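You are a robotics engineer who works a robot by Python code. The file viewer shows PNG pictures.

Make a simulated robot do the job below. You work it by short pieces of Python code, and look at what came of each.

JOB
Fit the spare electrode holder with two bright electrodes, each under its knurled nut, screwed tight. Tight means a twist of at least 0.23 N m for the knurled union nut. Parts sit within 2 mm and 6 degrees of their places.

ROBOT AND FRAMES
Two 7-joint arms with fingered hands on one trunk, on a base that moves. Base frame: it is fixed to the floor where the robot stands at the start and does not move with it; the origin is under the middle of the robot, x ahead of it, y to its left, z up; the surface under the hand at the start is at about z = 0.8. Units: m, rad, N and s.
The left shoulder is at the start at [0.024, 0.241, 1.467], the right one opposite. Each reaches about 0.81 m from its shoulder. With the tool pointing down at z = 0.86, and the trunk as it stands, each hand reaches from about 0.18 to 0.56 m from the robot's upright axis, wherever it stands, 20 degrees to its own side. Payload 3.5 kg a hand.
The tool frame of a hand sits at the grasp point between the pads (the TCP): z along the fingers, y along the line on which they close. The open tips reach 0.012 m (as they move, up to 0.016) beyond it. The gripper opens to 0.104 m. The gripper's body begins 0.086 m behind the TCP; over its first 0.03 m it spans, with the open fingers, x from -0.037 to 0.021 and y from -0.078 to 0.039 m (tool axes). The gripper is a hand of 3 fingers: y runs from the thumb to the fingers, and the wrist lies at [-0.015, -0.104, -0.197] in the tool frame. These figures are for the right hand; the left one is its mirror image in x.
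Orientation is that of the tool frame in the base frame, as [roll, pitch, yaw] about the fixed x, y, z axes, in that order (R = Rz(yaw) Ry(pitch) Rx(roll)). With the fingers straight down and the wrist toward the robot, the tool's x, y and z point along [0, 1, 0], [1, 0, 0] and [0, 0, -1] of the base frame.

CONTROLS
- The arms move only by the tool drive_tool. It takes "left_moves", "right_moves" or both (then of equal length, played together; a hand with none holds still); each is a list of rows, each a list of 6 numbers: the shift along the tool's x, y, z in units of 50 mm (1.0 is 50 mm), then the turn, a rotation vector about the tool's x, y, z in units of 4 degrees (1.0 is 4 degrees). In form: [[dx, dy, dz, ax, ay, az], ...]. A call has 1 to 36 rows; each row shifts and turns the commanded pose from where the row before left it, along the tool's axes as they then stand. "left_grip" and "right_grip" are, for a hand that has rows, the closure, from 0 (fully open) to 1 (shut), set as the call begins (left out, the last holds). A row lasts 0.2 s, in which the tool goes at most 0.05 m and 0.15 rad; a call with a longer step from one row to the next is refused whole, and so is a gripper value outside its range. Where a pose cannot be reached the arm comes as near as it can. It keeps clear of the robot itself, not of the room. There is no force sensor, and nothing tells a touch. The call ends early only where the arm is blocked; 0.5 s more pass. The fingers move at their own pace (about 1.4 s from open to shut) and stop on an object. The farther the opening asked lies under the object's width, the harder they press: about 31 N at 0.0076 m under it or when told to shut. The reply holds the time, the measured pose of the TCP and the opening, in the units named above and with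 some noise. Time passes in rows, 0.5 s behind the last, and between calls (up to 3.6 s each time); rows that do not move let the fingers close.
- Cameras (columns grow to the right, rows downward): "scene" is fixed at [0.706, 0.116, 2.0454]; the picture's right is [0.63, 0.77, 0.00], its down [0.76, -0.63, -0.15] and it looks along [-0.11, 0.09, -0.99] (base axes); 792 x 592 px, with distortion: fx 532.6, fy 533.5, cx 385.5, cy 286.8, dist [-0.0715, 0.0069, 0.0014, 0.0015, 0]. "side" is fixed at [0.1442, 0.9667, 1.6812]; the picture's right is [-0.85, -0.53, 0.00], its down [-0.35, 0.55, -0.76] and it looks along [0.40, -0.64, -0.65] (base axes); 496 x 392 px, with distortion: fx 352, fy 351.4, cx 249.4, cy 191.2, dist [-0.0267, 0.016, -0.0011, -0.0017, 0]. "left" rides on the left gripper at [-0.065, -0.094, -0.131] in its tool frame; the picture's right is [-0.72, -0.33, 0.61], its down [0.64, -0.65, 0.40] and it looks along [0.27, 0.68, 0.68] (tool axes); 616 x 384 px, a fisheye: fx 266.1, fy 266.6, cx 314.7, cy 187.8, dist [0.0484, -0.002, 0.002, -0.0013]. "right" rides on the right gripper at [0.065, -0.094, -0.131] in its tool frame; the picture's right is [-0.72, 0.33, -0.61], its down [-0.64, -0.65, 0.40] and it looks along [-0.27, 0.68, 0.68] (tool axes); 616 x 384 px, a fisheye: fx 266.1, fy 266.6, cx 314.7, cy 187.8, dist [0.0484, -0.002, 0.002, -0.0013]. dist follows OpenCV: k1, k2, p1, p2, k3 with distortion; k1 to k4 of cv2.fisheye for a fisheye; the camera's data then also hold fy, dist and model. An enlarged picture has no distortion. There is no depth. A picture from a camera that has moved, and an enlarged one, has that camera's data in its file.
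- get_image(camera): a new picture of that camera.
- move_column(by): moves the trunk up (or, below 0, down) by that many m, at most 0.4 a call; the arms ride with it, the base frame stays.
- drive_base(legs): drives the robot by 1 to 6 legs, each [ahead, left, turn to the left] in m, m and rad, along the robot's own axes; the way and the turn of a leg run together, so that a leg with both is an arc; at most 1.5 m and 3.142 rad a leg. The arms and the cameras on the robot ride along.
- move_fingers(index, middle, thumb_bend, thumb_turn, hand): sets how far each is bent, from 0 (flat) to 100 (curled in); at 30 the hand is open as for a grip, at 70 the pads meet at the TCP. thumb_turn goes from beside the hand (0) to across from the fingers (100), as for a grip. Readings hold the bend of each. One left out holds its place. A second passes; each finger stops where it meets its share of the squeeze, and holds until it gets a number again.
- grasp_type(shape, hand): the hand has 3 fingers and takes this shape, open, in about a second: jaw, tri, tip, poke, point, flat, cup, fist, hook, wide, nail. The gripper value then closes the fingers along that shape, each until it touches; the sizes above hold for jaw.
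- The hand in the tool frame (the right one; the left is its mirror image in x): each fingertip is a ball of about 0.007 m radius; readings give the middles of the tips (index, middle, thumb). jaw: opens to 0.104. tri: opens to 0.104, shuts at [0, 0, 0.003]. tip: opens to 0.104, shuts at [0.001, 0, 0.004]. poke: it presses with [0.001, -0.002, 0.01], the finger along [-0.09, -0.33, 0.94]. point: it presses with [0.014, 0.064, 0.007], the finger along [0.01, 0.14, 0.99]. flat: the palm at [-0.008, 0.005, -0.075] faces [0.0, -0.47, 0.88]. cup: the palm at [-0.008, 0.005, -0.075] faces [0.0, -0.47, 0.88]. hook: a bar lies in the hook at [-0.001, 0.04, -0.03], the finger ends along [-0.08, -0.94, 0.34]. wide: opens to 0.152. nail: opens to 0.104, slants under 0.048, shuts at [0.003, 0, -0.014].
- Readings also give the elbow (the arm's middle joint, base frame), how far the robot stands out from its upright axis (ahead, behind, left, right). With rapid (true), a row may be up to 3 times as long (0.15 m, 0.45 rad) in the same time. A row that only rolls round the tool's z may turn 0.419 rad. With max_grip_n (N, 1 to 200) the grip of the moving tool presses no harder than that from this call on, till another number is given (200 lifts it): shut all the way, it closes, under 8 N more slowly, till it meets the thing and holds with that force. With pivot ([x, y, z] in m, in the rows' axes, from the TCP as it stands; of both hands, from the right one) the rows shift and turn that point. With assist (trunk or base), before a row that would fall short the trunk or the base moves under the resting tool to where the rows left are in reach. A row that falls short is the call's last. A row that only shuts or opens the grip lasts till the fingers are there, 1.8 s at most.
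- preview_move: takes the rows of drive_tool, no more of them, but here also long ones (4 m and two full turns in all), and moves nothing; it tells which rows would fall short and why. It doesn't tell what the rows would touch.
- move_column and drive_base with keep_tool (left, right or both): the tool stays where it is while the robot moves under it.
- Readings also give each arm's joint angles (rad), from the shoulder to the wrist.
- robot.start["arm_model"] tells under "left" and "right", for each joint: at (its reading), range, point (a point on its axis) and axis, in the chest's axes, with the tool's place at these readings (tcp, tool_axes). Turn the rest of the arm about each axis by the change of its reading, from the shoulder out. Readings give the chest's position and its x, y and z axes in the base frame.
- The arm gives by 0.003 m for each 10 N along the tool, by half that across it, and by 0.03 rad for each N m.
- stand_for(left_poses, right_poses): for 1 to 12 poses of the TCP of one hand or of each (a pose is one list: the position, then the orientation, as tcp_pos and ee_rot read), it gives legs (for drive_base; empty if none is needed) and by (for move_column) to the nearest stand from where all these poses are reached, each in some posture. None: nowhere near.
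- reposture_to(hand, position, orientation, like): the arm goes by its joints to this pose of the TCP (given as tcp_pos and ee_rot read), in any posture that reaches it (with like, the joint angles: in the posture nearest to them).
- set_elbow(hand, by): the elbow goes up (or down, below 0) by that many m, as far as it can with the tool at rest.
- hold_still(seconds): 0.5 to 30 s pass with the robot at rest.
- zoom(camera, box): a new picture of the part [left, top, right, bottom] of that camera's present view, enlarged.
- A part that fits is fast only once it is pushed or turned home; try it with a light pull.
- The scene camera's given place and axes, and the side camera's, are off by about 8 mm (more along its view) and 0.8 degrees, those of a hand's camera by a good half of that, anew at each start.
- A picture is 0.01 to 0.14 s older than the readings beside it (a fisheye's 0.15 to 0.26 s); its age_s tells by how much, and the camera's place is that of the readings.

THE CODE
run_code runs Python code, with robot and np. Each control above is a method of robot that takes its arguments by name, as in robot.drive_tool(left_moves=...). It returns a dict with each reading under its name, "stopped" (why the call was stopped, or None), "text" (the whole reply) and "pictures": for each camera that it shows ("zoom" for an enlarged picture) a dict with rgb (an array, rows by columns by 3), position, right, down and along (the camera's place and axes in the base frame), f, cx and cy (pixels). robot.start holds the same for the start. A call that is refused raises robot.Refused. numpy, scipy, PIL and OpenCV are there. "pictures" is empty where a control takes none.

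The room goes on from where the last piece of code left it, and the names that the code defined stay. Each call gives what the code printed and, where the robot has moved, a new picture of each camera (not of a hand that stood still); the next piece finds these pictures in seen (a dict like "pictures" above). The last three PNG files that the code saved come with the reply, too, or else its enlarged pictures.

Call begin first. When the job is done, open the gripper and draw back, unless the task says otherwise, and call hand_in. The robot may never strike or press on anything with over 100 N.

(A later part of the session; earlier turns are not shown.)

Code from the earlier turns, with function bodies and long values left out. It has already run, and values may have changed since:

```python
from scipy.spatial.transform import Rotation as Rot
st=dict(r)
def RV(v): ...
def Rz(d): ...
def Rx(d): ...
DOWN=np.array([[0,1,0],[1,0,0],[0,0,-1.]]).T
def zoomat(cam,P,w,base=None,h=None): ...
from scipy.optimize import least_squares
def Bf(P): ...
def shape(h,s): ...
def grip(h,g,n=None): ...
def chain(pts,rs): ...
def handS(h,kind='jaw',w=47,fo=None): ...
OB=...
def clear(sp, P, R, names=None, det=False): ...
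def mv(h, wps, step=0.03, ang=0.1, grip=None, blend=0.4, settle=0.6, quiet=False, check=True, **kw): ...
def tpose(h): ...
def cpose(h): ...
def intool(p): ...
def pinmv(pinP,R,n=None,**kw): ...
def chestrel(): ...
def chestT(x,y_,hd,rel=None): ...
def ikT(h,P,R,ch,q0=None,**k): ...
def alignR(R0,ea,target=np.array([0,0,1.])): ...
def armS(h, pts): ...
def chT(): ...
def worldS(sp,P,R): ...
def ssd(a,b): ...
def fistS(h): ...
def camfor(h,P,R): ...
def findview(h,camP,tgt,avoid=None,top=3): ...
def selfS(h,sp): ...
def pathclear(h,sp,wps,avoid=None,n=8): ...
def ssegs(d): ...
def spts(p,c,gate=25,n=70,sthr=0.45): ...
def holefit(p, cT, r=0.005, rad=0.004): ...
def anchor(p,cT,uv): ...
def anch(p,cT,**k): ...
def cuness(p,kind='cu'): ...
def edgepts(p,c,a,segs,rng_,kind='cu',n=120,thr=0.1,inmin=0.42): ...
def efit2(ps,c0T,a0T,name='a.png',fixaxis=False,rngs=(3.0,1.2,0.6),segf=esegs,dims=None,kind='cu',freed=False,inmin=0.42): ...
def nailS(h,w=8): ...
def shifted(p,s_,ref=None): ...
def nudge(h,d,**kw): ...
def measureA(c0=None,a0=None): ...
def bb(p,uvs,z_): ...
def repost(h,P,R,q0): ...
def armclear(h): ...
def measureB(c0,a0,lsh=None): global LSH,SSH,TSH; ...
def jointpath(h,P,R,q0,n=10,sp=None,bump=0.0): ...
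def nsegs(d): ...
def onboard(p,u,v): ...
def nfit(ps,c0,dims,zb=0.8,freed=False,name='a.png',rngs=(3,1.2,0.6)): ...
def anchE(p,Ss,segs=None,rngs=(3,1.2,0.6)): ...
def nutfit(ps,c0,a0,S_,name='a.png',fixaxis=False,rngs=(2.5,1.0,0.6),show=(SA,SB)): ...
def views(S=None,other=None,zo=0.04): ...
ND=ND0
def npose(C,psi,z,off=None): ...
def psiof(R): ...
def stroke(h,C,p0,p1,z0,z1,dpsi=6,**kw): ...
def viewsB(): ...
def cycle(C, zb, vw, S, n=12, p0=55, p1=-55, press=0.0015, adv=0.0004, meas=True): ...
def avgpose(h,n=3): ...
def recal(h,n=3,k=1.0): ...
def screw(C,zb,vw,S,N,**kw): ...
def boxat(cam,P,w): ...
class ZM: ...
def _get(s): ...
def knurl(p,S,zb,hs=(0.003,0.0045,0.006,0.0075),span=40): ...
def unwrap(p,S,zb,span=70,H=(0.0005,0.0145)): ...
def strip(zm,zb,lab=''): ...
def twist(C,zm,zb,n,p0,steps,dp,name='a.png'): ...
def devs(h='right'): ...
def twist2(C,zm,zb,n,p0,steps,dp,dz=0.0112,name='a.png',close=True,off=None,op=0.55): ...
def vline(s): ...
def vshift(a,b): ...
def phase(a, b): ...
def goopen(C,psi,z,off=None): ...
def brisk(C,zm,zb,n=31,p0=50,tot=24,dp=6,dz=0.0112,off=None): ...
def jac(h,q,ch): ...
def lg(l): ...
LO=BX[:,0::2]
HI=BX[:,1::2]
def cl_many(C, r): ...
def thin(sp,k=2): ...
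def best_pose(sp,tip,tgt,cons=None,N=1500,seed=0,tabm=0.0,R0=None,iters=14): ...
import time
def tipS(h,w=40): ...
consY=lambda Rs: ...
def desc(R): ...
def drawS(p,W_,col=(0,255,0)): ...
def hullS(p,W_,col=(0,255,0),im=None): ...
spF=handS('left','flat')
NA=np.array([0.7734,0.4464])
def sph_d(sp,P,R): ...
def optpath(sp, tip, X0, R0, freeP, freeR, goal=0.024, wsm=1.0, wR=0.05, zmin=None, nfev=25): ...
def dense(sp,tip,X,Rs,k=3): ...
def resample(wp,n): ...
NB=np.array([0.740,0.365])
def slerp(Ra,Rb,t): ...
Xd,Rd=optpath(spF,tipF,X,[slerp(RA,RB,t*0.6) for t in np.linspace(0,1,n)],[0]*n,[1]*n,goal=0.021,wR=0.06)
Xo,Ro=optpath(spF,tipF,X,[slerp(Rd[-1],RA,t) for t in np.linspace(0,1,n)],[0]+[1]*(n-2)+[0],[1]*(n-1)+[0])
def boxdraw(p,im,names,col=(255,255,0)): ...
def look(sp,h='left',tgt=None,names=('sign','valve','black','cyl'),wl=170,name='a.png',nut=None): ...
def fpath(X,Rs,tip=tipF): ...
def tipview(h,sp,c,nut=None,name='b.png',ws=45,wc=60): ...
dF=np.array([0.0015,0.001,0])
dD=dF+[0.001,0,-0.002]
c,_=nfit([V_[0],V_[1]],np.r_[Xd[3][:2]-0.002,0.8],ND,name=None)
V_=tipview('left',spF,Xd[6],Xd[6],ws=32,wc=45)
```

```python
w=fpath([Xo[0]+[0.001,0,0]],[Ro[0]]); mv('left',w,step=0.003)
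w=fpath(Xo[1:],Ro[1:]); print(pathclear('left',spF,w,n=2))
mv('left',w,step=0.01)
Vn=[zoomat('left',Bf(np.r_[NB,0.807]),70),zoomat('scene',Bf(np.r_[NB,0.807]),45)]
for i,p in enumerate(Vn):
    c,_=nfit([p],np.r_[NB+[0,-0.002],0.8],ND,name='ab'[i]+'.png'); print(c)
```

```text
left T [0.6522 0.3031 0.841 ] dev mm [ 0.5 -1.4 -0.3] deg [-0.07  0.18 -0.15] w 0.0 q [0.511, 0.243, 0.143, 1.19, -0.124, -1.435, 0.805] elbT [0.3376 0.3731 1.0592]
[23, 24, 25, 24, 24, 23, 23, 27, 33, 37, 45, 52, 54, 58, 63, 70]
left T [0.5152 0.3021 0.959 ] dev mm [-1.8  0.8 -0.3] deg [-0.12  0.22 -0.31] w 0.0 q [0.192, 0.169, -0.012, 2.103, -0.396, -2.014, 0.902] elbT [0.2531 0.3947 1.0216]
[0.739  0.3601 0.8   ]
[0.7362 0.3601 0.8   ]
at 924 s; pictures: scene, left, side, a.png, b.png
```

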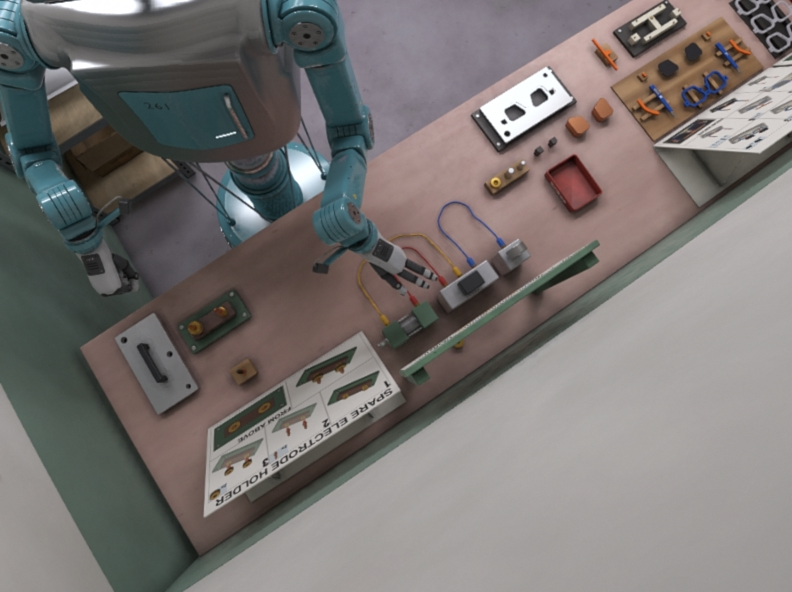

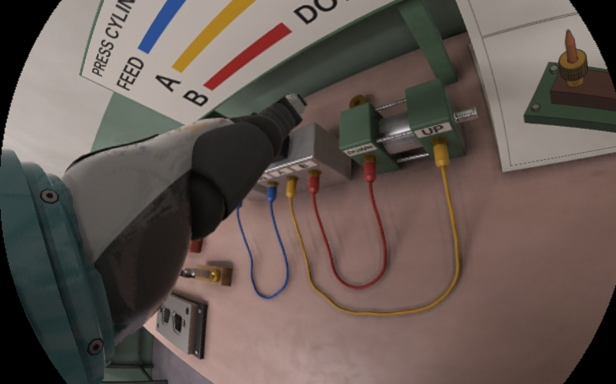

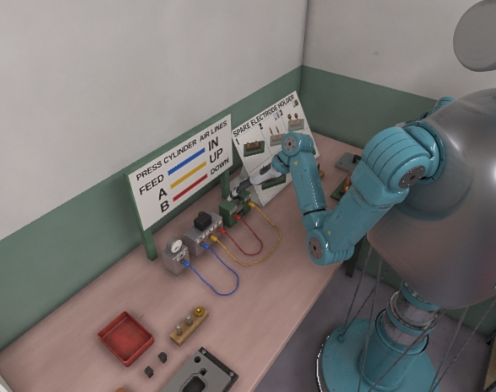

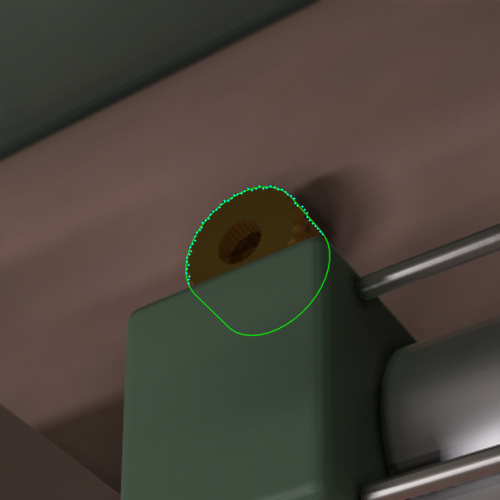

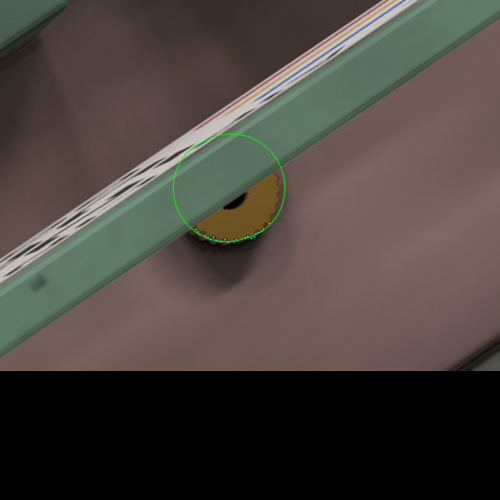

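```python
NC=np.array([0.738,0.360])
def triS(h,w=40):
    hh=w/2+7.3; s=(hh-30.5)/(30.5-12.3)
    o=chain([(-10,-30,-90),(-6,-42-9*s,-51),(-2,-41-17*s,-16),(0,-hh,3)],[14,11,9,7.5])
    o+=chain([(-13,29,-80),(-11,41+14*s,-36),(-10,37+17*s,-10),(-9,hh,4)],[9,9,8,7.5])
    o+=chain([(10,32,-78),(10,53+12*s,-33),(9.5,45+17*s,-5),(9,hh,4)],[9,9,8,7.5])
    return handS(h,fo=o)
tp0=np.array([0,0,0.0035]); PL={}
for nm,sp,tl,ty in (('tri',triS('left',40),0.07,0.05),('tip',tipS('left',40),0.3,0.07)):
    cons=lambda Rs:-0.3*np.maximum(np.abs(Rs[:,2,1])-ty,0)-0.3*np.maximum(np.abs(Rs[:,2,0])-tl,0)
    s,RP=best_pose(sp,tp0,np.r_[NC,0.8098],cons,R0=Rz(25)@DOWN,iters=18)
    print(nm,round(s*1000,1),desc(RP),clear(sp,np.r_[NC,0.8098]-RP@tp0,RP,det=True))
    n=13; X=resample(np.array([[0.62,0.35,0.95],[0.675,0.35,0.91],[0.71,0.35,0.86],[*(NC+[-0.004,0]),0.828],[*NC,0.8098]]),n)
    Xg,Rg=optpath(sp,tp0,X,[RP]*n,[0]+[1]*(n-2)+[0],[1]*(n-1)+[0],goal=0.017,wR=0.03,nfev=40)
    print(dense(sp,tp0,Xg,Rg))
    for x,R in zip(Xg,Rg):
        W_=worldS(sp,x-R@tp0,R); q=np.c_[np.hypot(W_[:,0]-NC[0],W_[:,1]-NC[1])-0.0148,W_[:,2]-0.8145]
        dn=(np.linalg.norm(np.maximum(q,0),axis=1)+np.minimum(q.max(1),0)-W_[:,3]).min()
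        print(np.round(x,3),desc(R),'nut',round(dn*1000,1),'tab',round((W_[:,2]-W_[:,3]).min()*1000-800,1))
    PL[nm]=(sp,Xg,Rg)
```

```text
tri 11.4 HAaz 7 el -50 x[-0.04  1.    0.07] y[1.   0.03 0.05] {'sign': 12.6, 'valve': 24.7, 'black': 29.6, 'cyl': 16.2, 'wall': 21.3, 'table': 1.4}
[22, 17, 17, 17, 12, 8, 3, 4, 5, 5, 15, 13]
[0.62 0.35 0.95] HAaz 7 el -50 x[-0.04  1.    0.07] y[1.   0.03 0.05] nut 148.8 tab 141.6
[0.632 0.35  0.941] HAaz 7 el -50 x[-0.04  1.    0.07] y[1.   0.03 0.05] nut 135.3 tab 132.5
[0.637 0.35  0.932] HAaz 7 el -49 x[-0.04  1.    0.07] y[1.   0.04 0.07] nut 125.2 tab 122.6
[0.638 0.35  0.921] HAaz 7 el -47 x[-0.05  1.    0.07] y[0.99 0.04 0.1 ] nut 115.6 tab 110.9
[0.64  0.352 0.907] HAaz 7 el -46 x[-0.05  1.    0.06] y[0.99 0.04 0.12] nut 103.8 tab 97.0
[0.646 0.36  0.897] HAaz 6 el -45 x[-0.04  1.    0.06] y[0.99 0.03 0.13] nut 91.9 tab 86.8
[0.658 0.361 0.884] HAaz 4 el -45 x[-0.01  1.    0.06] y[0.99 0.   0.14] nut 74.9 tab 73.3
[0.682 0.362 0.856] HAaz 2 el -45 x[0.01 1.   0.04] y[ 0.99 -0.02  0.14] nut 39.8 tab 45.6
[0.691 0.362 0.842] HAaz -2 el -46 x[ 0.01  1.   -0.02] y[ 0.99 -0.01  0.12] nut 23.5 tab 31.7
[0.713 0.363 0.831] HAaz -2 el -46 x[-0.    1.   -0.03] y[0.99 0.01 0.12] nut 11.6 tab 20.9
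[0.734 0.367 0.815] HAaz 3 el -48 x[-0.02  1.    0.03] y[1.   0.02 0.09] nut 1.6 tab 5.7
[0.739 0.364 0.811] HAaz 5 el -48 x[-0.04  1.    0.05] y[1.   0.03 0.09] nut 4.2 tab 1.5
[0.738 0.36  0.81 ] HAaz 7 el -50 x[-0.04  1.    0.07] y[1.   0.03 0.05] nut 5.0 tab 1.4
tip 16.2 HAaz 7 el -50 x[-0.33  0.93 -0.18] y[0.94 0.35 0.04] {'sign': 16.2, 'valve': 16.2, 'black': 16.3, 'cyl': 17.7, 'table': 1.8}
[34, 23, 18, 17, 17, 15, 6, 0, 11, 16, 16, 16]
[0.62 0.35 0.95] HAaz 7 el -50 x[-0.33  0.93 -0.18] y[0.94 0.35 0.04] nut 149.1 tab 142.0
[0.633 0.35  0.941] HAaz 7 el -50 x[-0.33  0.93 -0.18] y[0.94 0.35 0.04] nut 134.7 tab 132.8
[0.644 0.35  0.931] HAaz 7 el -50 x[-0.33  0.93 -0.18] y[0.94 0.35 0.04] nut 121.4 tab 123.3
[0.65  0.35  0.921] HAaz 8 el -49 x[-0.34  0.92 -0.19] y[0.93 0.35 0.06] nut 110.4 tab 112.9
[0.652 0.349 0.913] HAaz 8 el -47 x[-0.34  0.92 -0.2 ] y[0.93 0.36 0.08] nut 102.7 tab 103.6
[0.652 0.35  0.91 ] HAaz 7 el -46 x[-0.34  0.91 -0.21] y[0.93 0.37 0.09] nut 100.5 tab 101.0
[0.654 0.358 0.907] HAaz 6 el -47 x[-0.35  0.91 -0.23] y[0.92 0.38 0.08] nut 96.4 tab 97.6
[0.675 0.369 0.871] HAaz 2 el -42 x[-0.29  0.92 -0.28] y[0.93 0.33 0.14] nut 58.1 tab 60.1
[0.733 0.361 0.823] HAaz 7 el -47 x[-0.4   0.88 -0.27] y[0.9  0.43 0.06] nut 5.3 tab 13.9
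[0.74  0.357 0.815] HAaz 6 el -47 x[-0.35  0.91 -0.23] y[0.92 0.38 0.08] nut 4.8 tab 5.6
[0.738 0.359 0.814] HAaz 7 el -47 x[-0.34  0.92 -0.2 ] y[0.93 0.36 0.07] nut 5.0 tab 4.8
[0.738 0.36  0.812] HAaz 8 el -48 x[-0.34  0.92 -0.18] y[0.93 0.35 0.07] nut 4.6 tab 3.1
[0.738 0.36  0.81 ] HAaz 7 el -50 x[-0.33  0.93 -0.18] y[0.94 0.35 0.04] nut 5.0 tab 1.8
at 924 s; pictures: none, as the robot has not moved
```

```python
def nutS(Rg,dz=0.0098):
    # spheres for the held nut in tool frame (tp0 is at nut centre, dz above its bottom)
    o=[]
    for a in np.linspace(0,2*np.pi,12,endpoint=False):
        v=np.array([0.0085*np.cos(a),0.0085*np.sin(a),0.00725-dz]); o.append(np.r_[Rg.T@v+tp0,0.0085])
    return np.array(o)
NM2=['sign','legR','valve','black','cyl','gauge','plugs','wall']
BX2=np.array([OB[n] for n in NM2]+[[0.58,0.76,-0.234,0.19,0.8,1.07]]); LO2=BX2[:,0::2].astype(np.float32); HI2=BX2[:,1::2].astype(np.float32)
def clb(sp,X,Rs,tabok):
    C=(np.einsum('nij,kj->nki',Rs,sp[:,:3]-tp0)+X[:,None,:]).astype(np.float32)
    q=np.maximum(LO2-C[:,:,None,:],C[:,:,None,:]-HI2); np.maximum(q,0,out=q)
    d=(np.sqrt((q*q).sum(3)).min(2)-sp[:,3]).min(1)
    zt=(C[:,:,2]-sp[:,3]).min(1)-0.8
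    return np.where(zt<tabok,-1,d)
def thinS(sp):
    keep=[]
    for i in np.argsort(-sp[:,3]):
        if all(np.linalg.norm(sp[i,:3]-sp[j,:3])>0.62*sp[i,3] or sp[j,3]<sp[i,3]*0.8 for j in keep): keep.append(i)
    return sp[keep]
def flood(sp,X0,R0,iters=400,seed=0,tmax=40,nb=96):
    # best-first (widest path) expansion on a coarse SE(3) lattice
    import heapq
    rng=np.random.default_rng(seed)
    nodes=[(X0,R0,-1,float(clb(sp,X0[None],R0[None],-1)[0]))]; seen_={}; t0=time.time()
    def prio(b,X,R):
        prog=(0.738-X[0])+(X[2]-0.81)
        return -(min(b,0.013)+0.035*prog)
    H=[(prio(nodes[0][3],X0,R0),0)]
    while H and time.time()-t0<tmax:
        _,i=heapq.heappop(H); X,R,_,b=nodes[i]
        if X[0]<0.63 and X[2]>0.93: 
            p=[]
            while i>=0: p.append(nodes[i]); i=nodes[i][2]
            return p[::-1]
        dr=rng.normal(size=(nb,3))*0.055; Rs=Rot.from_rotvec(dr).as_matrix()@R
        piv=R@np.array([0,-0.01,-0.06])
        Xs=X+rng.normal(size=(nb,3))*0.004+piv-Rot.from_rotvec(dr).apply(piv)
        cs=clb(sp,Xs,Rs,-0.002); rv=Rot.from_matrix(Rs@R0.T).as_rotvec()
        for k in np.argsort(-cs)[:14]:
            if cs[k]<0.004 or np.linalg.norm(rv[k])>1.2: continue
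            key=tuple(np.floor(Xs[k]/0.006).astype(int))+tuple(np.floor(rv[k]/0.12).astype(int)); bb=min(b,cs[k]+0.002)
            if seen_.get(key,-1)>=bb-0.001: continue
            seen_[key]=bb; nodes.append((Xs[k],Rs[k],i,bb)); heapq.heappush(H,(prio(0.7*bb+0.3*cs[k],Xs[k],Rs[k]),len(nodes)-1))
    return None
FL={}
for nm,mk in (('tri',triS),('tip',tipS)):
    RP=PL[nm][2][-1]; sp=np.vstack([thinS(mk('left',21 if nm=='tri' else 28)),nutS(RP)])
    p=flood(sp,np.r_[NC,0.8098],RP)
    FL[nm]=(sp,p)
    if p is None: print(nm,'none'); continue
    print(nm,len(sp),len(p),p[-1][3])
    for X,R,_,b in p[::3]: print(np.round(X,3),desc(R),round(1000*float(clb(sp,X[None],R[None],-1)[0]),1))
```

```text
tri none
tip 169 52 0.013517713223894438
[0.738 0.36  0.81 ] HAaz 7 el -50 x[-0.33  0.93 -0.18] y[0.94 0.35 0.04] 16.3
[0.731 0.357 0.816] HAaz 5 el -50 x[-0.37  0.9  -0.25] y[0.92 0.38 0.01] 13.5
[0.721 0.368 0.815] HAaz 10 el -56 x[-0.41  0.9  -0.17] y[ 0.91  0.4  -0.07] 11.5
[0.717 0.387 0.815] HAaz 34 el -52 x[-0.4   0.91  0.14] y[ 0.91  0.41 -0.  ] 12.2
[0.72  0.398 0.824] HAaz 47 el -40 x[-0.48  0.82  0.32] y[0.88 0.45 0.17] 13.4
[0.713 0.4   0.828] HAaz 59 el -38 x[-0.66  0.68  0.32] y[0.75 0.63 0.2 ] 12.8
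[0.712 0.413 0.83 ] HAaz 60 el -37 x[-0.75  0.62  0.22] y[0.66 0.71 0.25] 11.9
[0.714 0.413 0.837] HAaz 59 el -27 x[-0.8   0.58  0.16] y[0.58 0.69 0.43] 12.6
[0.719 0.404 0.834] HAaz 52 el -32 x[-0.8   0.6  -0.04] y[0.55 0.76 0.35] 12.4
[0.732 0.381 0.835] HAaz 44 el -30 x[-0.77  0.56 -0.29] y[0.46 0.81 0.36] 11.8
[0.736 0.371 0.844] HAaz 41 el -32 x[-0.77  0.39 -0.51] y[0.32 0.92 0.21] 13.1
[0.739 0.36  0.86 ] HAaz 40 el -27 x[-0.68  0.26 -0.68] y[0.19 0.97 0.17] 15.0
[0.717 0.347 0.882] HAaz 41 el -32 x[-0.7   0.14 -0.7 ] y[0.13 0.99 0.07] 17.4
[0.704 0.336 0.896] HAaz 28 el -29 x[-0.6   0.23 -0.77] y[0.3  0.95 0.05] 18.8
[0.689 0.339 0.916] HAaz 29 el -20 x[-0.49  0.28 -0.82] y[0.27 0.95 0.17] 21.8
[0.673 0.346 0.932] HAaz 32 el -16 x[-0.5   0.36 -0.78] y[0.25 0.93 0.27] 25.5
[0.647 0.329 0.951] HAaz 19 el -13 x[-0.36  0.44 -0.82] y[0.42 0.86 0.28] 46.7
[0.624 0.32  0.97 ] HAaz 12 el -5 x[-0.19  0.52 -0.83] y[0.48 0.79 0.38] 68.2
at 924 s; pictures: none, as the robot has not moved
```

```python
def sd2(sp,X,R):
    C=(sp[:,:3]-tp0)@R.T+X
    q=np.maximum(LO-C[:,None,:],C[:,None,:]-HI)
    return (np.linalg.norm(np.maximum(q,0),axis=2)+np.minimum(q.max(2),0)-sp[:,3,None]).min(1),C
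def nutd(sp,C,c=None):
    c=NC if c is None else c
    q=np.c_[np.hypot(C[:,0]-c[0],C[:,1]-c[1])-0.0148,C[:,2]-0.8145]
    return np.linalg.norm(np.maximum(q,0),axis=1)+np.minimum(q.max(1),0)-sp[:,3]
def smooth(sp,X0,R0,goal=0.018,tabz=None,avoidnut=False,nfev=40,wR=0.02,wP=0.25):
    n=len(X0); X0=np.array(X0)
    def un(x):
        x=x.reshape(n-1,6); X=X0.copy(); X[1:-1]+=x[:-1,:3]
        return X,[R0[0]]+[RV(x[i,3:]*8)@R0[i+1] for i in range(n-1)]
    def f(x):
        X,Rs=un(x); o=[]
        for i in range(n-1):
            rv=Rot.from_matrix(Rs[i+1]@Rs[i].T).as_rotvec()
            for t,Xm,Rm in ((0.5,(X[i]+X[i+1])/2,RV(rv/2)@Rs[i]),(1,X[i+1],Rs[i+1])):
                d,C=sd2(sp,Xm,Rm); v=np.maximum(goal-d,0); o.append([3*((v**4).sum()+1e-18)**0.25])
                o.append([6*max(0.8+tabz(i+t)-(C[:,2]-sp[:,3]).min(),0)])
                o.append([6*max(0.004-nutd(sp,C).min(),0) if avoidnut else 0])
            o.append(wP*(X[i+1]-X[i])); o.append(wR*rv)
        return np.concatenate(o)
    m=len(f(np.zeros(6*(n-1)))); per=m//(n-1)
    Sp=np.zeros((m,6*(n-1)),int)
    for i in range(n-1): Sp[i*per:(i+1)*per,max(0,6*(i-1)):6*(i+1)]=1
    s=least_squares(f,np.zeros(6*(n-1)),x_scale=0.01,max_nfev=nfev,jac_sparsity=Sp,diff_step=None)
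    return un(s.x)
sp,p=FL['tip']; RP=p[0][1]
idx=[0,1,3,27,30,33,36,39,42,45,48,51]
X0=[p[i][0] for i in idx]; R0=[p[i][1] for i in idx]; X0[-1]=np.array([0.63,0.33,0.965])
X0[1]=np.r_[NC+[-0.002,0],0.815]; X0[2]=(X0[1]+X0[3])/2; R0[2]=slerp(R0[1],R0[3],0.5)
t0=time.time()
Xe,Re=smooth(sp,X0,R0,tabz=lambda s:min(0.003*s-0.001,0.008),nfev=60)
print(dense(sp,tp0,Xe,Re,4),time.time()-t0)
spO=thinS(tipS('left',38))
print('open',dense(spO,tp0,Xe,Re,4))
ch=chT(); q=np.array([0.57,0.26,0.39,0.87,-0.17,-0.77,0.25])
for X,R in zip(Xe,Re):
    d,C=sd2(spO,X,R); q,e,pts=ikT('left',X-R@tp0,R,ch,q0=q)
    print(np.round(X,3),desc(R),'nut',round(1000*nutd(spO,C).min(),1),np.round(q,2),round(e,4),round(clear(armS('left',pts),np.zeros(3),np.eye(3)),3))
```

```text
[16, 16, 15, 14, 15, 18, 18, 19, 22, 26, 46] 11.746309757232666
open [14, 14, 14, 14, 14, 18, 18, 18, 21, 26, 44]
[0.738 0.36  0.81 ] HAaz 7 el -50 x[-0.33  0.93 -0.18] y[0.94 0.35 0.04] nut 4.0 [ 0.55  0.2   0.52  0.93 -0.2  -0.75  0.47] 0.0 0.047
[0.735 0.359 0.813] HAaz 11 el -48 x[-0.41  0.89 -0.21] y[0.9  0.43 0.05] nut 0.8 [ 0.53  0.16  0.56  0.99 -0.29 -0.76  0.57] 0.0 0.056
[0.74 0.37 0.82] HAaz 30 el -41 x[-0.63  0.75 -0.21] y[0.72 0.66 0.19] nut -3.1 [ 0.55  0.08  0.52  0.96 -0.81 -0.77  1.17] 0.0001 0.061
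[0.736 0.382 0.83 ] HAaz 40 el -34 x[-0.75  0.59 -0.3 ] y[0.52 0.81 0.28] nut 1.2 [ 0.54  0.05  0.48  0.94 -1.09 -0.85  1.6 ] 0.0 0.054
[0.735 0.365 0.842] HAaz 41 el -34 x[-0.77  0.36 -0.52] y[0.31 0.93 0.18] nut 17.1 [ 0.54 -0.01  0.51  0.99 -1.16 -0.88  1.93] 0.0 0.059
[0.735 0.357 0.86 ] HAaz 41 el -29 x[-0.69  0.23 -0.68] y[0.17 0.97 0.15] nut 37.1 [ 0.51 -0.04  0.47  1.02 -1.28 -0.89  2.25] 0.0 0.061
[0.717 0.347 0.882] HAaz 41 el -32 x[-0.7   0.15 -0.7 ] y[0.14 0.99 0.07] nut 62.1 [ 0.46 -0.12  0.5   1.23 -1.19 -0.94  2.12] 0.0 0.085
[0.704 0.337 0.897] HAaz 28 el -28 x[-0.6   0.23 -0.77] y[0.3  0.95 0.05] nut 77.1 [ 0.3  -0.12  0.45  1.45 -0.99 -0.79  1.98] 0.0 0.105
[0.689 0.339 0.916] HAaz 29 el -20 x[-0.5   0.29 -0.82] y[0.27 0.95 0.17] nut 102.3 [ 0.22 -0.15  0.39  1.51 -1.22 -0.76  2.19] 0.0 0.107
[0.672 0.345 0.932] HAaz 32 el -16 x[-0.5   0.36 -0.79] y[0.25 0.93 0.27] nut 122.9 [ 0.17 -0.17  0.36  1.59 -1.3  -0.81  2.15] 0.0 0.122
[0.648 0.33  0.951] HAaz 19 el -13 x[-0.36  0.44 -0.82] y[0.42 0.86 0.28] nut 150.6 [-0.01 -0.12  0.29  1.78 -1.13 -0.66  2.08] 0.0 0.152
[0.63  0.33  0.965] HAaz 13 el -5 x[-0.19  0.52 -0.83] y[0.48 0.79 0.38] nut 172.7 [-0.13 -0.08  0.28  1.82 -1.31 -0.49  2.29] 0.0 0.145
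at 924 s; pictures: none, as the robot has not moved
```

```python
spO=thinS(tipS('left',40))
X0=[Xe[0],Xe[0]+[-0.001,0.003,0.006],np.array([0.737,0.370,0.824])]+list(Xe[3:]); X0[3]=X0[3]+[0,0,0.003]
R0=[Re[0],slerp(Re[0],Re[2],0.35),slerp(Re[0],Re[2],0.9)]+list(Re[3:])
Xi,Ri=smooth(spO,X0,R0,tabz=lambda s:min(0.002*s+0.001,0.008),avoidnut=True,nfev=100)
print(dense(spO,tp0,Xi,Ri,4))
for i in range(5):
    o=[]
    for t in (0,0.25,0.5,0.75):
        d,C=sd2(spO,Xi[i]+(Xi[i+1]-Xi[i])*t,slerp(Ri[i],Ri[i+1],t)); o.append((round(1000*nutd(spO,C).min(),1),round(1000*(C[:,2]-spO[:,3]).min()-800,1)))
    print(np.round(Xi[i],4),desc(Ri[i]),np.array(o).tolist())
```

```text
[16, 17, 15, 14, 15, 18, 18, 18, 21, 26, 43]
[0.738  0.36   0.8098] HAaz 7 el -50 x[-0.33  0.93 -0.18] y[0.94 0.35 0.04] [[5.0, 1.8], [4.9, 2.0], [4.9, 2.3], [4.8, 2.6]]
[0.7381 0.3604 0.8123] HAaz 18 el -47 x[-0.46  0.88 -0.14] y[0.88 0.47 0.09] [[4.7, 2.8], [4.6, 3.4], [4.2, 4.1], [4.0, 4.8]]
[0.7362 0.3588 0.8163] HAaz 31 el -44 x[-0.64  0.74 -0.18] y[0.73 0.67 0.14] [[3.9, 5.4], [5.2, 8.1], [3.8, 10.8], [3.3, 13.6]]
[0.7373 0.3677 0.8292] HAaz 37 el -37 x[-0.75  0.56 -0.36] y[0.52 0.83 0.21] [[4.0, 16.5], [7.7, 20.5], [11.7, 24.5], [15.9, 28.7]]
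[0.7356 0.3636 0.8446] HAaz 41 el -33 x[-0.77  0.33 -0.55] y[0.29 0.94 0.17] [[20.2, 32.9], [24.8, 37.2], [29.5, 41.5], [34.2, 45.9]]
at 924 s; pictures: none, as the robot has not moved
```

```python
mv('left',[(np.array([0.55,0.31,0.985]),Rz(33)@Rx(-10)@DOWN)] ,quiet=True) if False else None
shape('left','tip'); grip('left',0.61,8); print(st['left_width'],st['left_fingertips'])
def gpath(X,Rs): return [(x-R@tp0,R) for x,R in zip(X,Rs)]
w=gpath([np.array([0.60,0.32,0.975]),Xi[-1],Xi[-2]],[slerp(cpose('left')[1],Ri[-1],0.7),Ri[-1],Ri[-2]])
print(pathclear('left',spO,w,n=5))
mv('left',w,step=0.015)
print(armclear('left')); look(spO)
```

```text
0.0406 [[-0.0003, 0.0272, 0.0043], [0.0092, -0.0029, -0.047], [0.0006, -0.0278, 0.0022]]
[88, 88, 87, 89, 85, 80, 75, 70, 65, 60, 56, 53, 50, 47, 43]
left T [0.6453 0.3313 0.9516] dev mm [ 0.2 -0.4 -0.7] deg [ 0.   -0.15  0.07] w 0.0407 q [-0.058, 0.208, -0.003, 1.77, -1.037, -0.967, 2.318] elbT [0.1982 0.445  1.0116]
({}, array([0.1943, 0.4449, 1.0126]))
{}
at 931 s; pictures: scene, left, side, a.png
```

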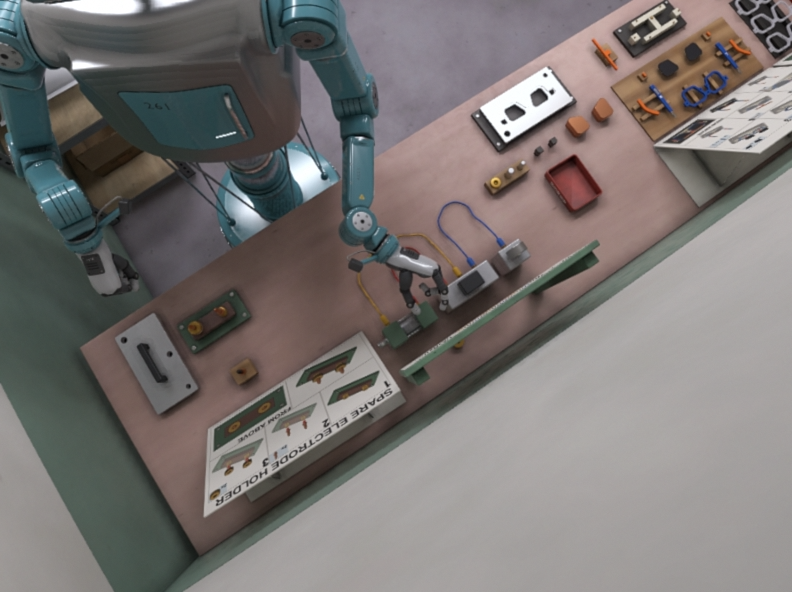

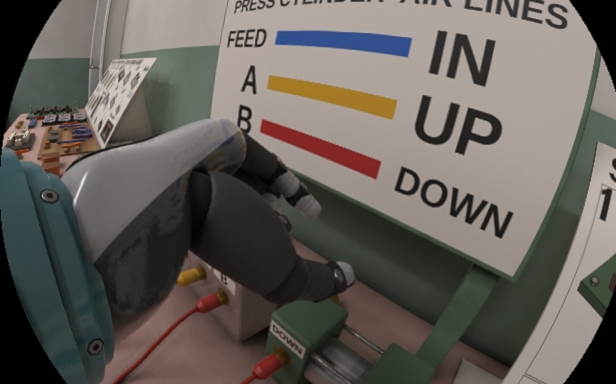

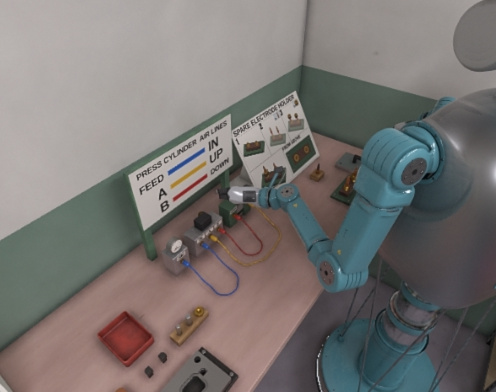

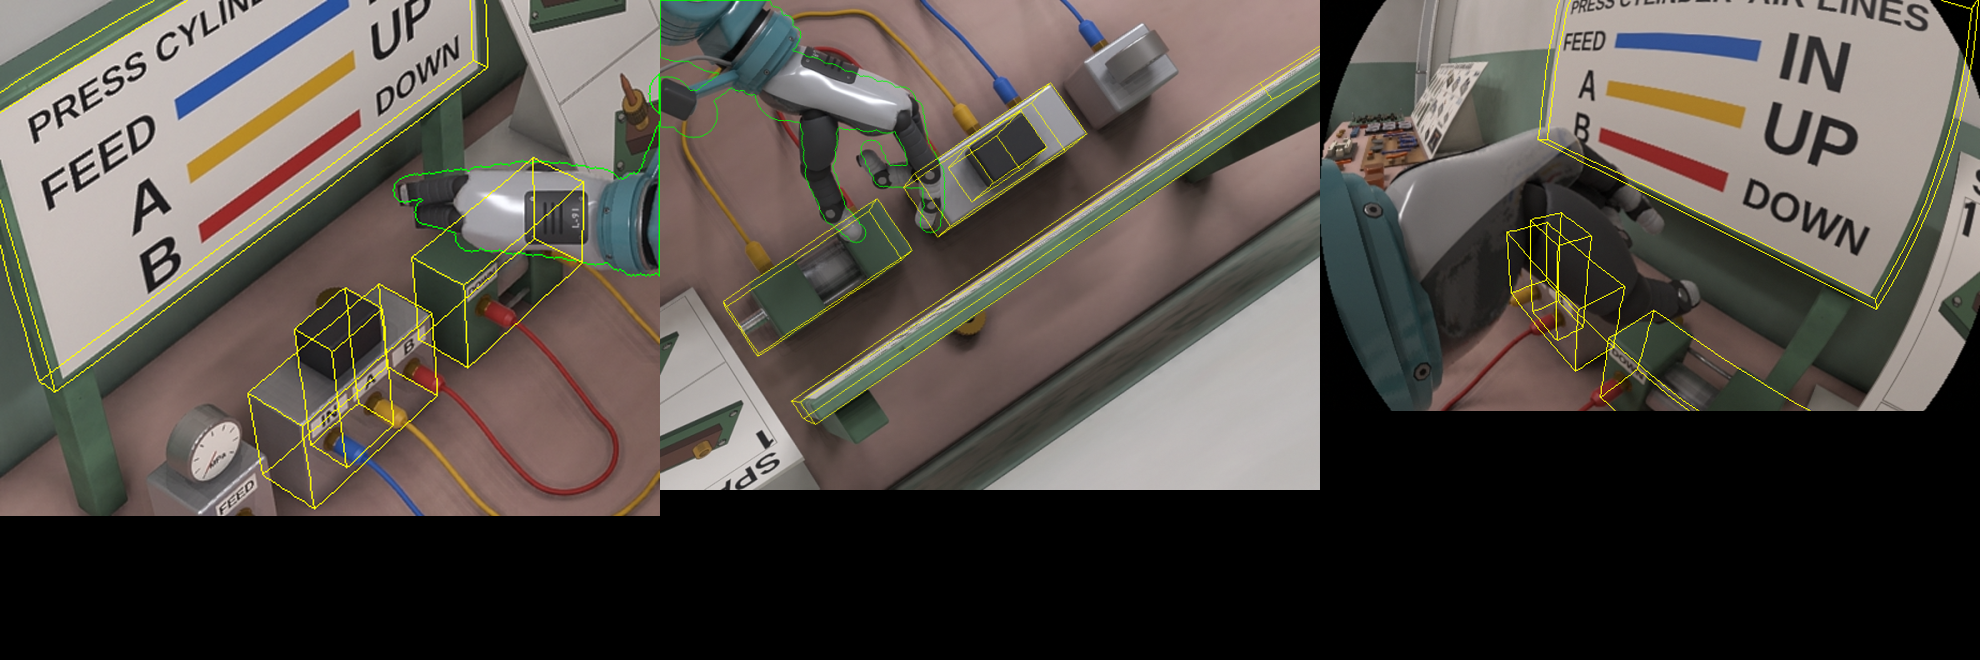

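```python
dA=np.array([0.0015,0.0005,0])
mv('left',gpath([Xi[i]+dA for i in (9,8,7)],[Ri[i] for i in (9,8,7)]),step=0.006,ang=0.04)
print(clear(spO,*tpose('left'),det=True))
mv('left',gpath([Xi[i]+dA for i in (6,5)],[Ri[i] for i in (6,5)]),step=0.005,ang=0.035)
look(spO)
V_=tipview('left',spO,np.r_[NC,0.83],NC,ws=45,wc=60)
```

```text
left T [0.703  0.3391 0.8998] dev mm [0.4 0.1 0.5] deg [-0.05 -0.14 -0.25] w 0.0407 q [0.218, 0.23, 0.012, 1.447, -0.756, -1.091, 2.297] elbT [0.2673 0.4109 1.0239]
{'sign': 18.4, 'valve': 23.0, 'black': 29.9, 'cyl': 19.5}
left T [0.733  0.3571 0.8644] dev mm [0.4 0.3 0.8] deg [-0.17 -0.06  0.26] w 0.0407 q [0.457, 0.218, -0.026, 1.019, -0.859, -1.159, 2.412] elbT [0.3208 0.3715 1.052 ]
{'sign': 17.3, 'valve': 19.3, 'black': 20.7, 'cyl': 20.4}
tips [[0.7402, 0.3837, 0.8652], [0.6935, 0.3557, 0.8914], [0.73, 0.33, 0.8587]]
at 938 s; pictures: scene, left, side, a.png, b.png
```

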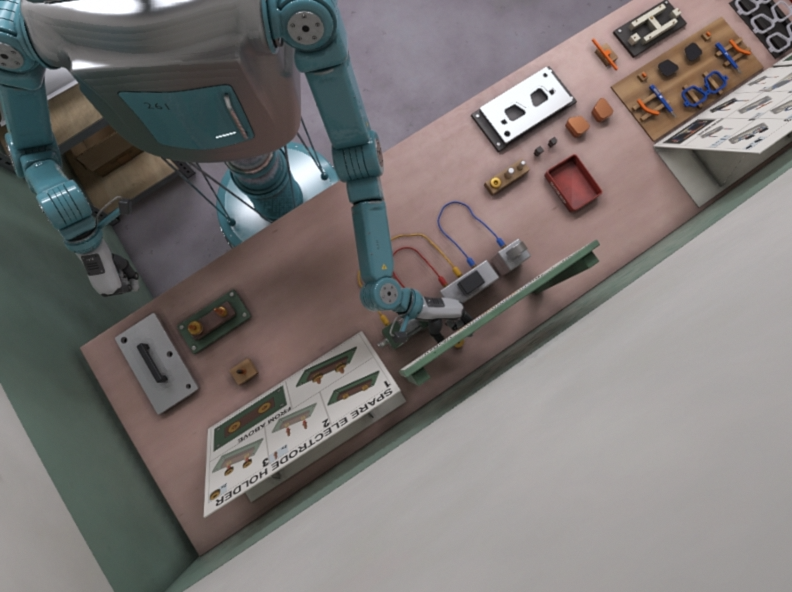

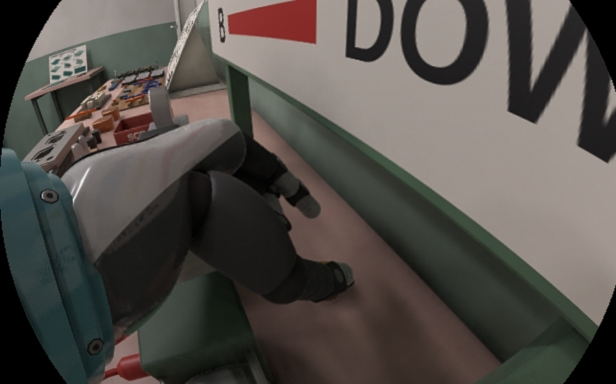

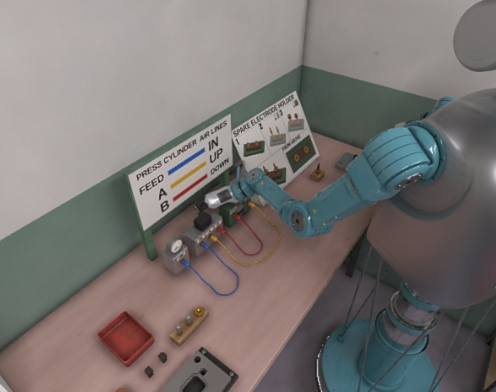

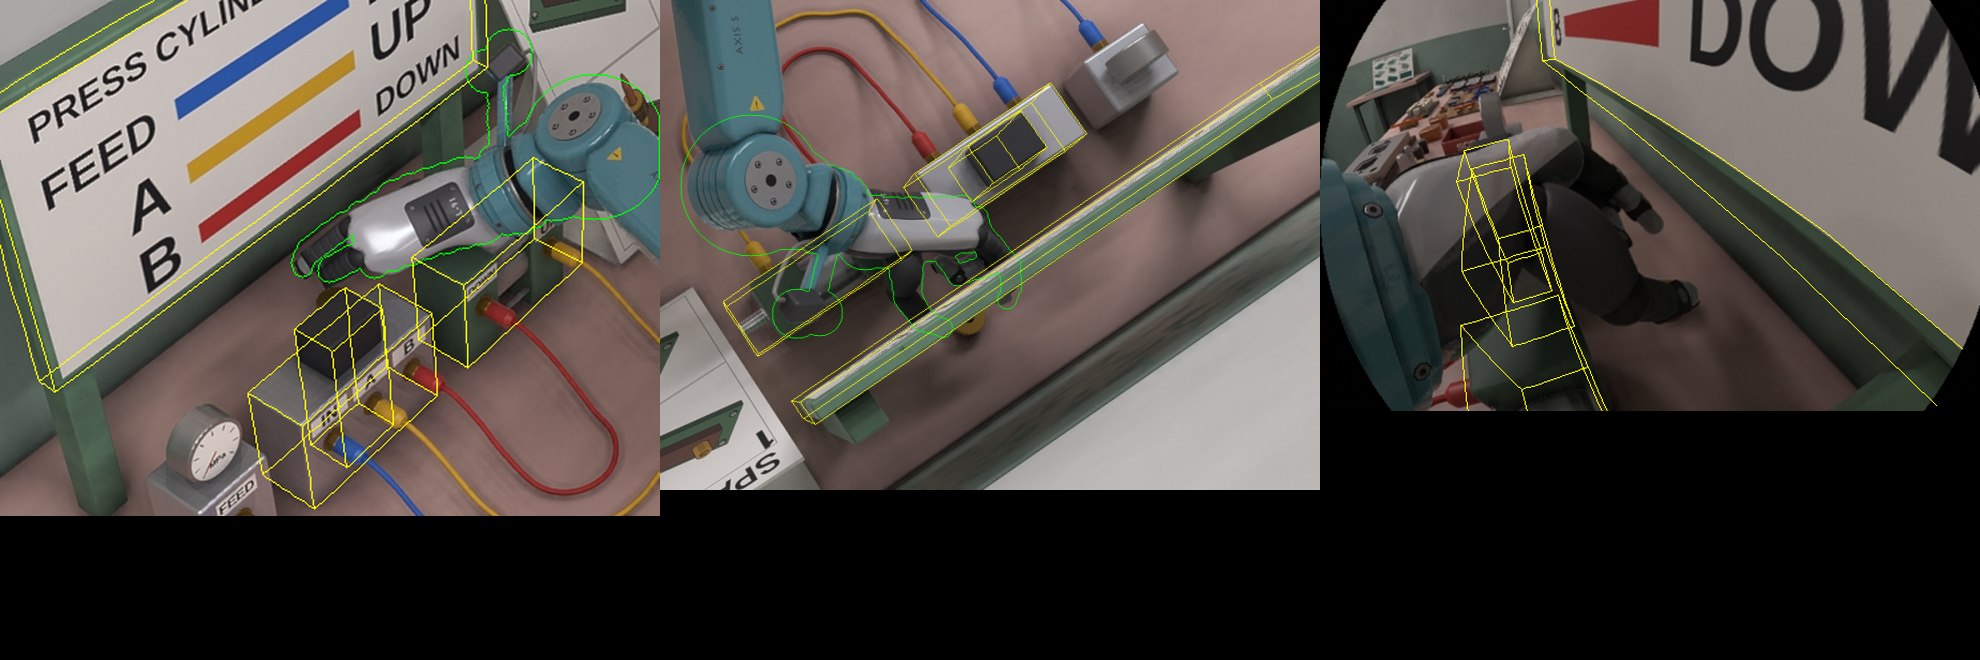

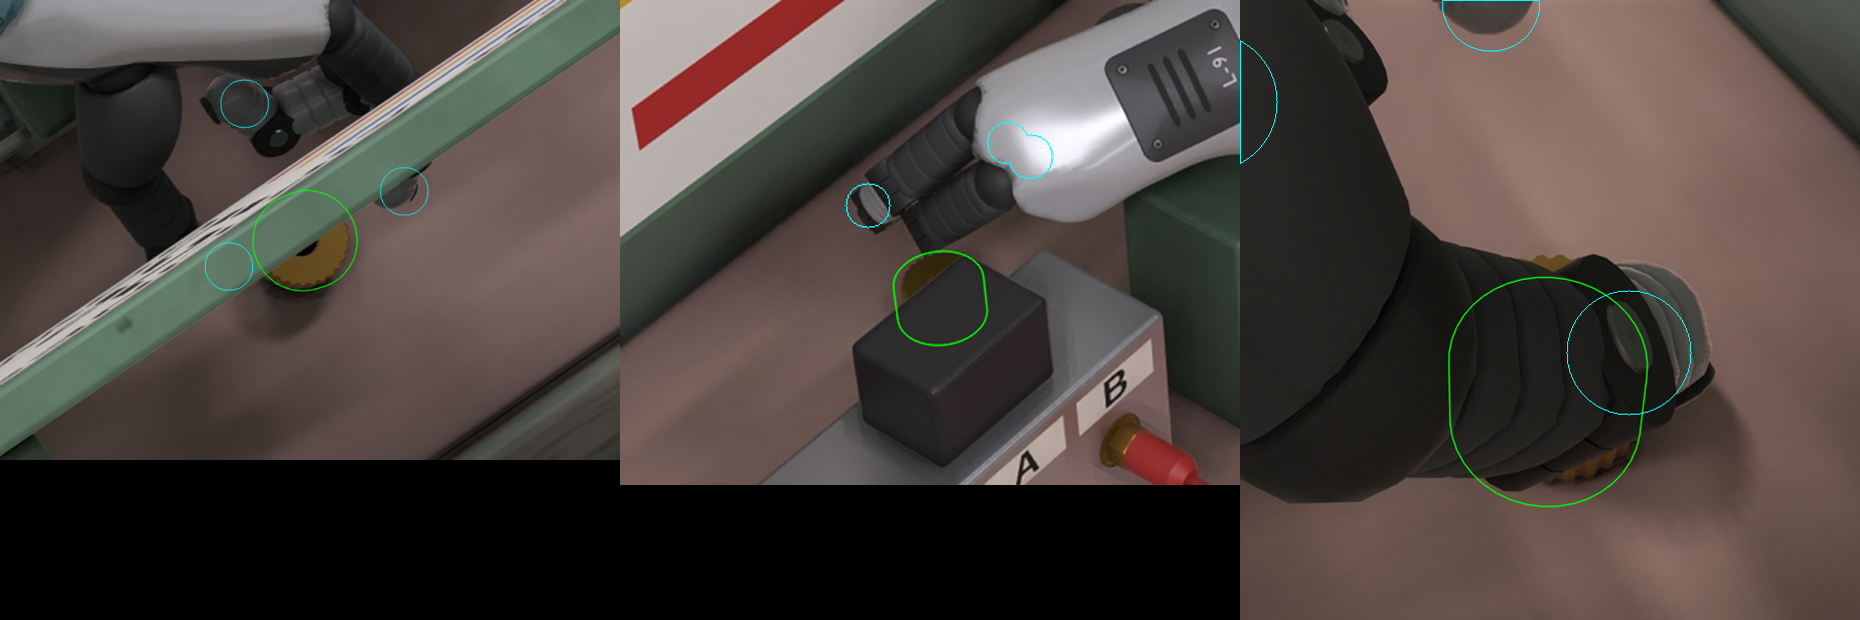

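```python
mv('left',gpath([Xi[i]+dA for i in (4,3)],[Ri[i] for i in (4,3)]),step=0.004,ang=0.03)
print(clear(spO,*tpose('left'),det=True))
V_=tipview('left',spO,np.r_[NC,0.815],NC,ws=45,wc=60)
c,_=nfit([V_[2]],np.r_[NC+[0.001,0.002],0.8],ND,name='a.png'); print(c)
```

```text
left T [0.7363 0.3687 0.8329] dev mm [-1.   0.4  0.6] deg [ 0.2  -0.09  0.24] w 0.0407 q [0.48, 0.316, -0.058, 0.963, -0.607, -1.049, 1.854] elbT [0.3394 0.3931 1.0613]
{'sign': 14.3, 'valve': 16.1, 'black': 26.0, 'cyl': 15.4, 'table': 17.0}
tips [[0.7523, 0.3911, 0.8348], [0.7085, 0.3719, 0.8717], [0.7225, 0.3459, 0.8249]]
[0.7399 0.3603 0.8   ]
at 943 s; pictures: scene, left, side, b.png, a.png
```

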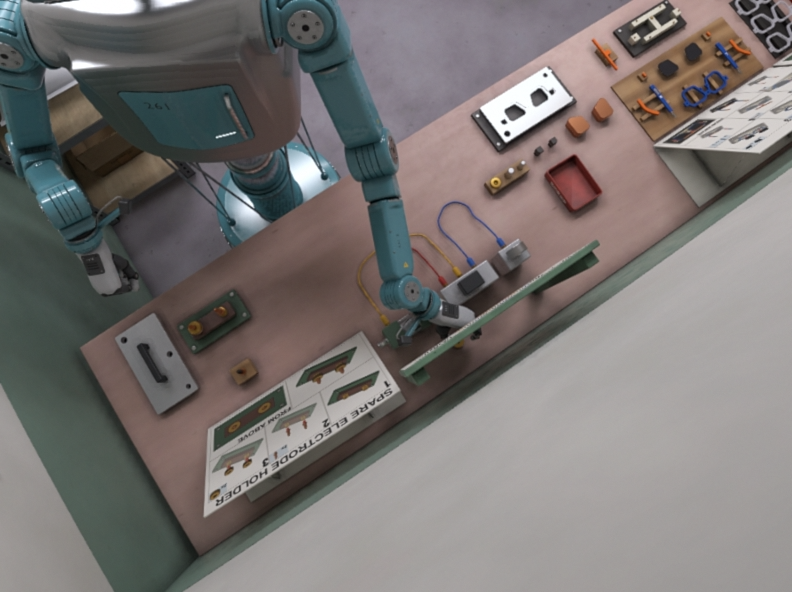

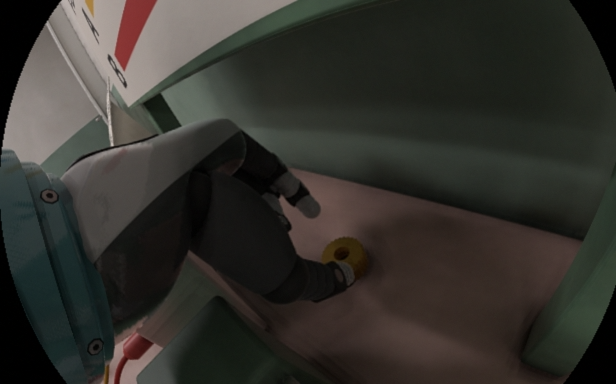

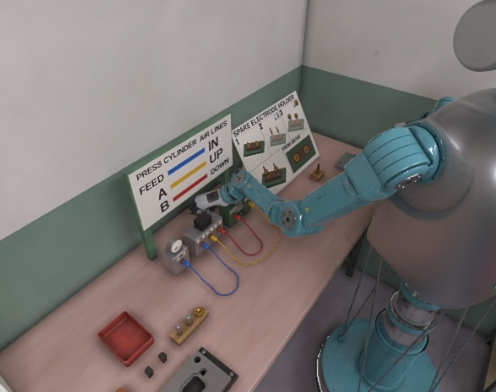

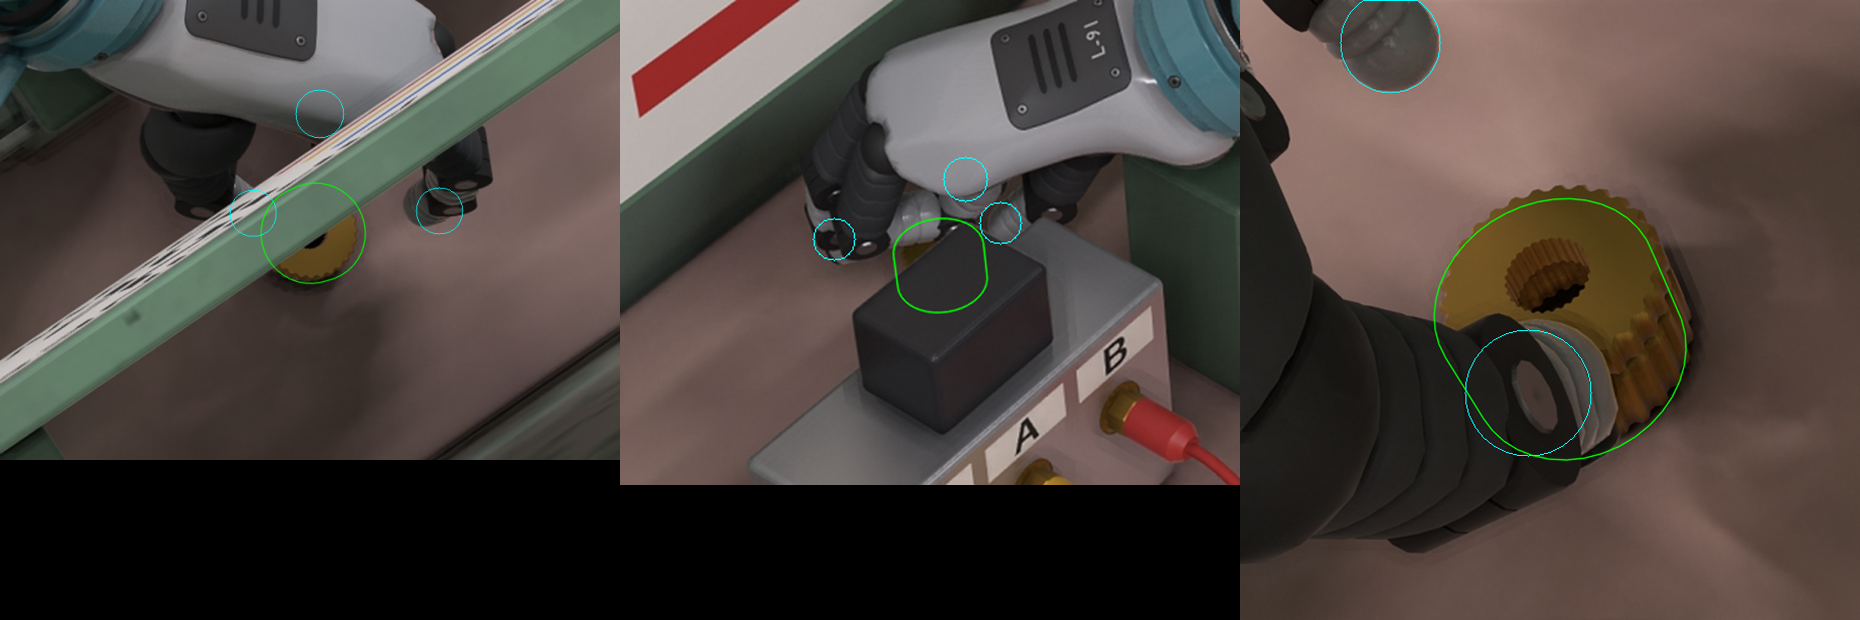

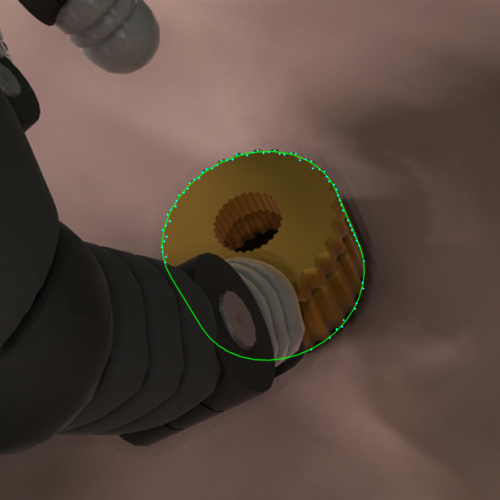

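```python
dA=np.array([0.0018,0.0003,0.0003])
mv('left',gpath([Xi[2]+dA+[0,0,0.001]],[Ri[2]]),step=0.003,ang=0.025)
mv('left',gpath([Xi[i]+dA for i in (1,0)],[Ri[i] for i in (1,0)]),step=0.003,ang=0.025)
print(clear(spO,*tpose('left'),det=True))
V_=tipview('left',spO,np.r_[NC,0.812],NC+dA[:2],ws=45,wc=60)
c,_=nfit([V_[2]],np.r_[NC+dA[:2],0.8],ND,name=None); P,R=tpose('left'); print(c,R.T@(c+[0,0,0.0098]-P))
```

```text
left T [0.7389 0.3597 0.8202] dev mm [ 1.7  0.5 -0.8] deg [-0.2   0.2   0.13] w 0.0407 q [0.532, 0.365, -0.089, 0.902, -0.382, -0.979, 1.468] elbT [0.3544 0.3993 1.0725]
left T [0.7397 0.359  0.8135] dev mm [ 0.2 -1.9 -0. ] deg [-0.16 -0.15 -0.08] w 0.0411 q [0.492, 0.518, -0.154, 0.913, 0.113, -0.757, 0.97] elbT [0.3586 0.4424 1.0827]
{'sign': 15.5, 'valve': 16.7, 'black': 18.0, 'cyl': 19.2, 'table': 2.0}
tips [[0.7657, 0.3674, 0.8104], [0.7287, 0.3734, 0.8578], [0.7143, 0.3476, 0.8098]]
[0.739  0.3598 0.8   ] [ 0.0017 -0.0005  0.0034]
at 951 s; pictures: scene, left, side, b.png
```

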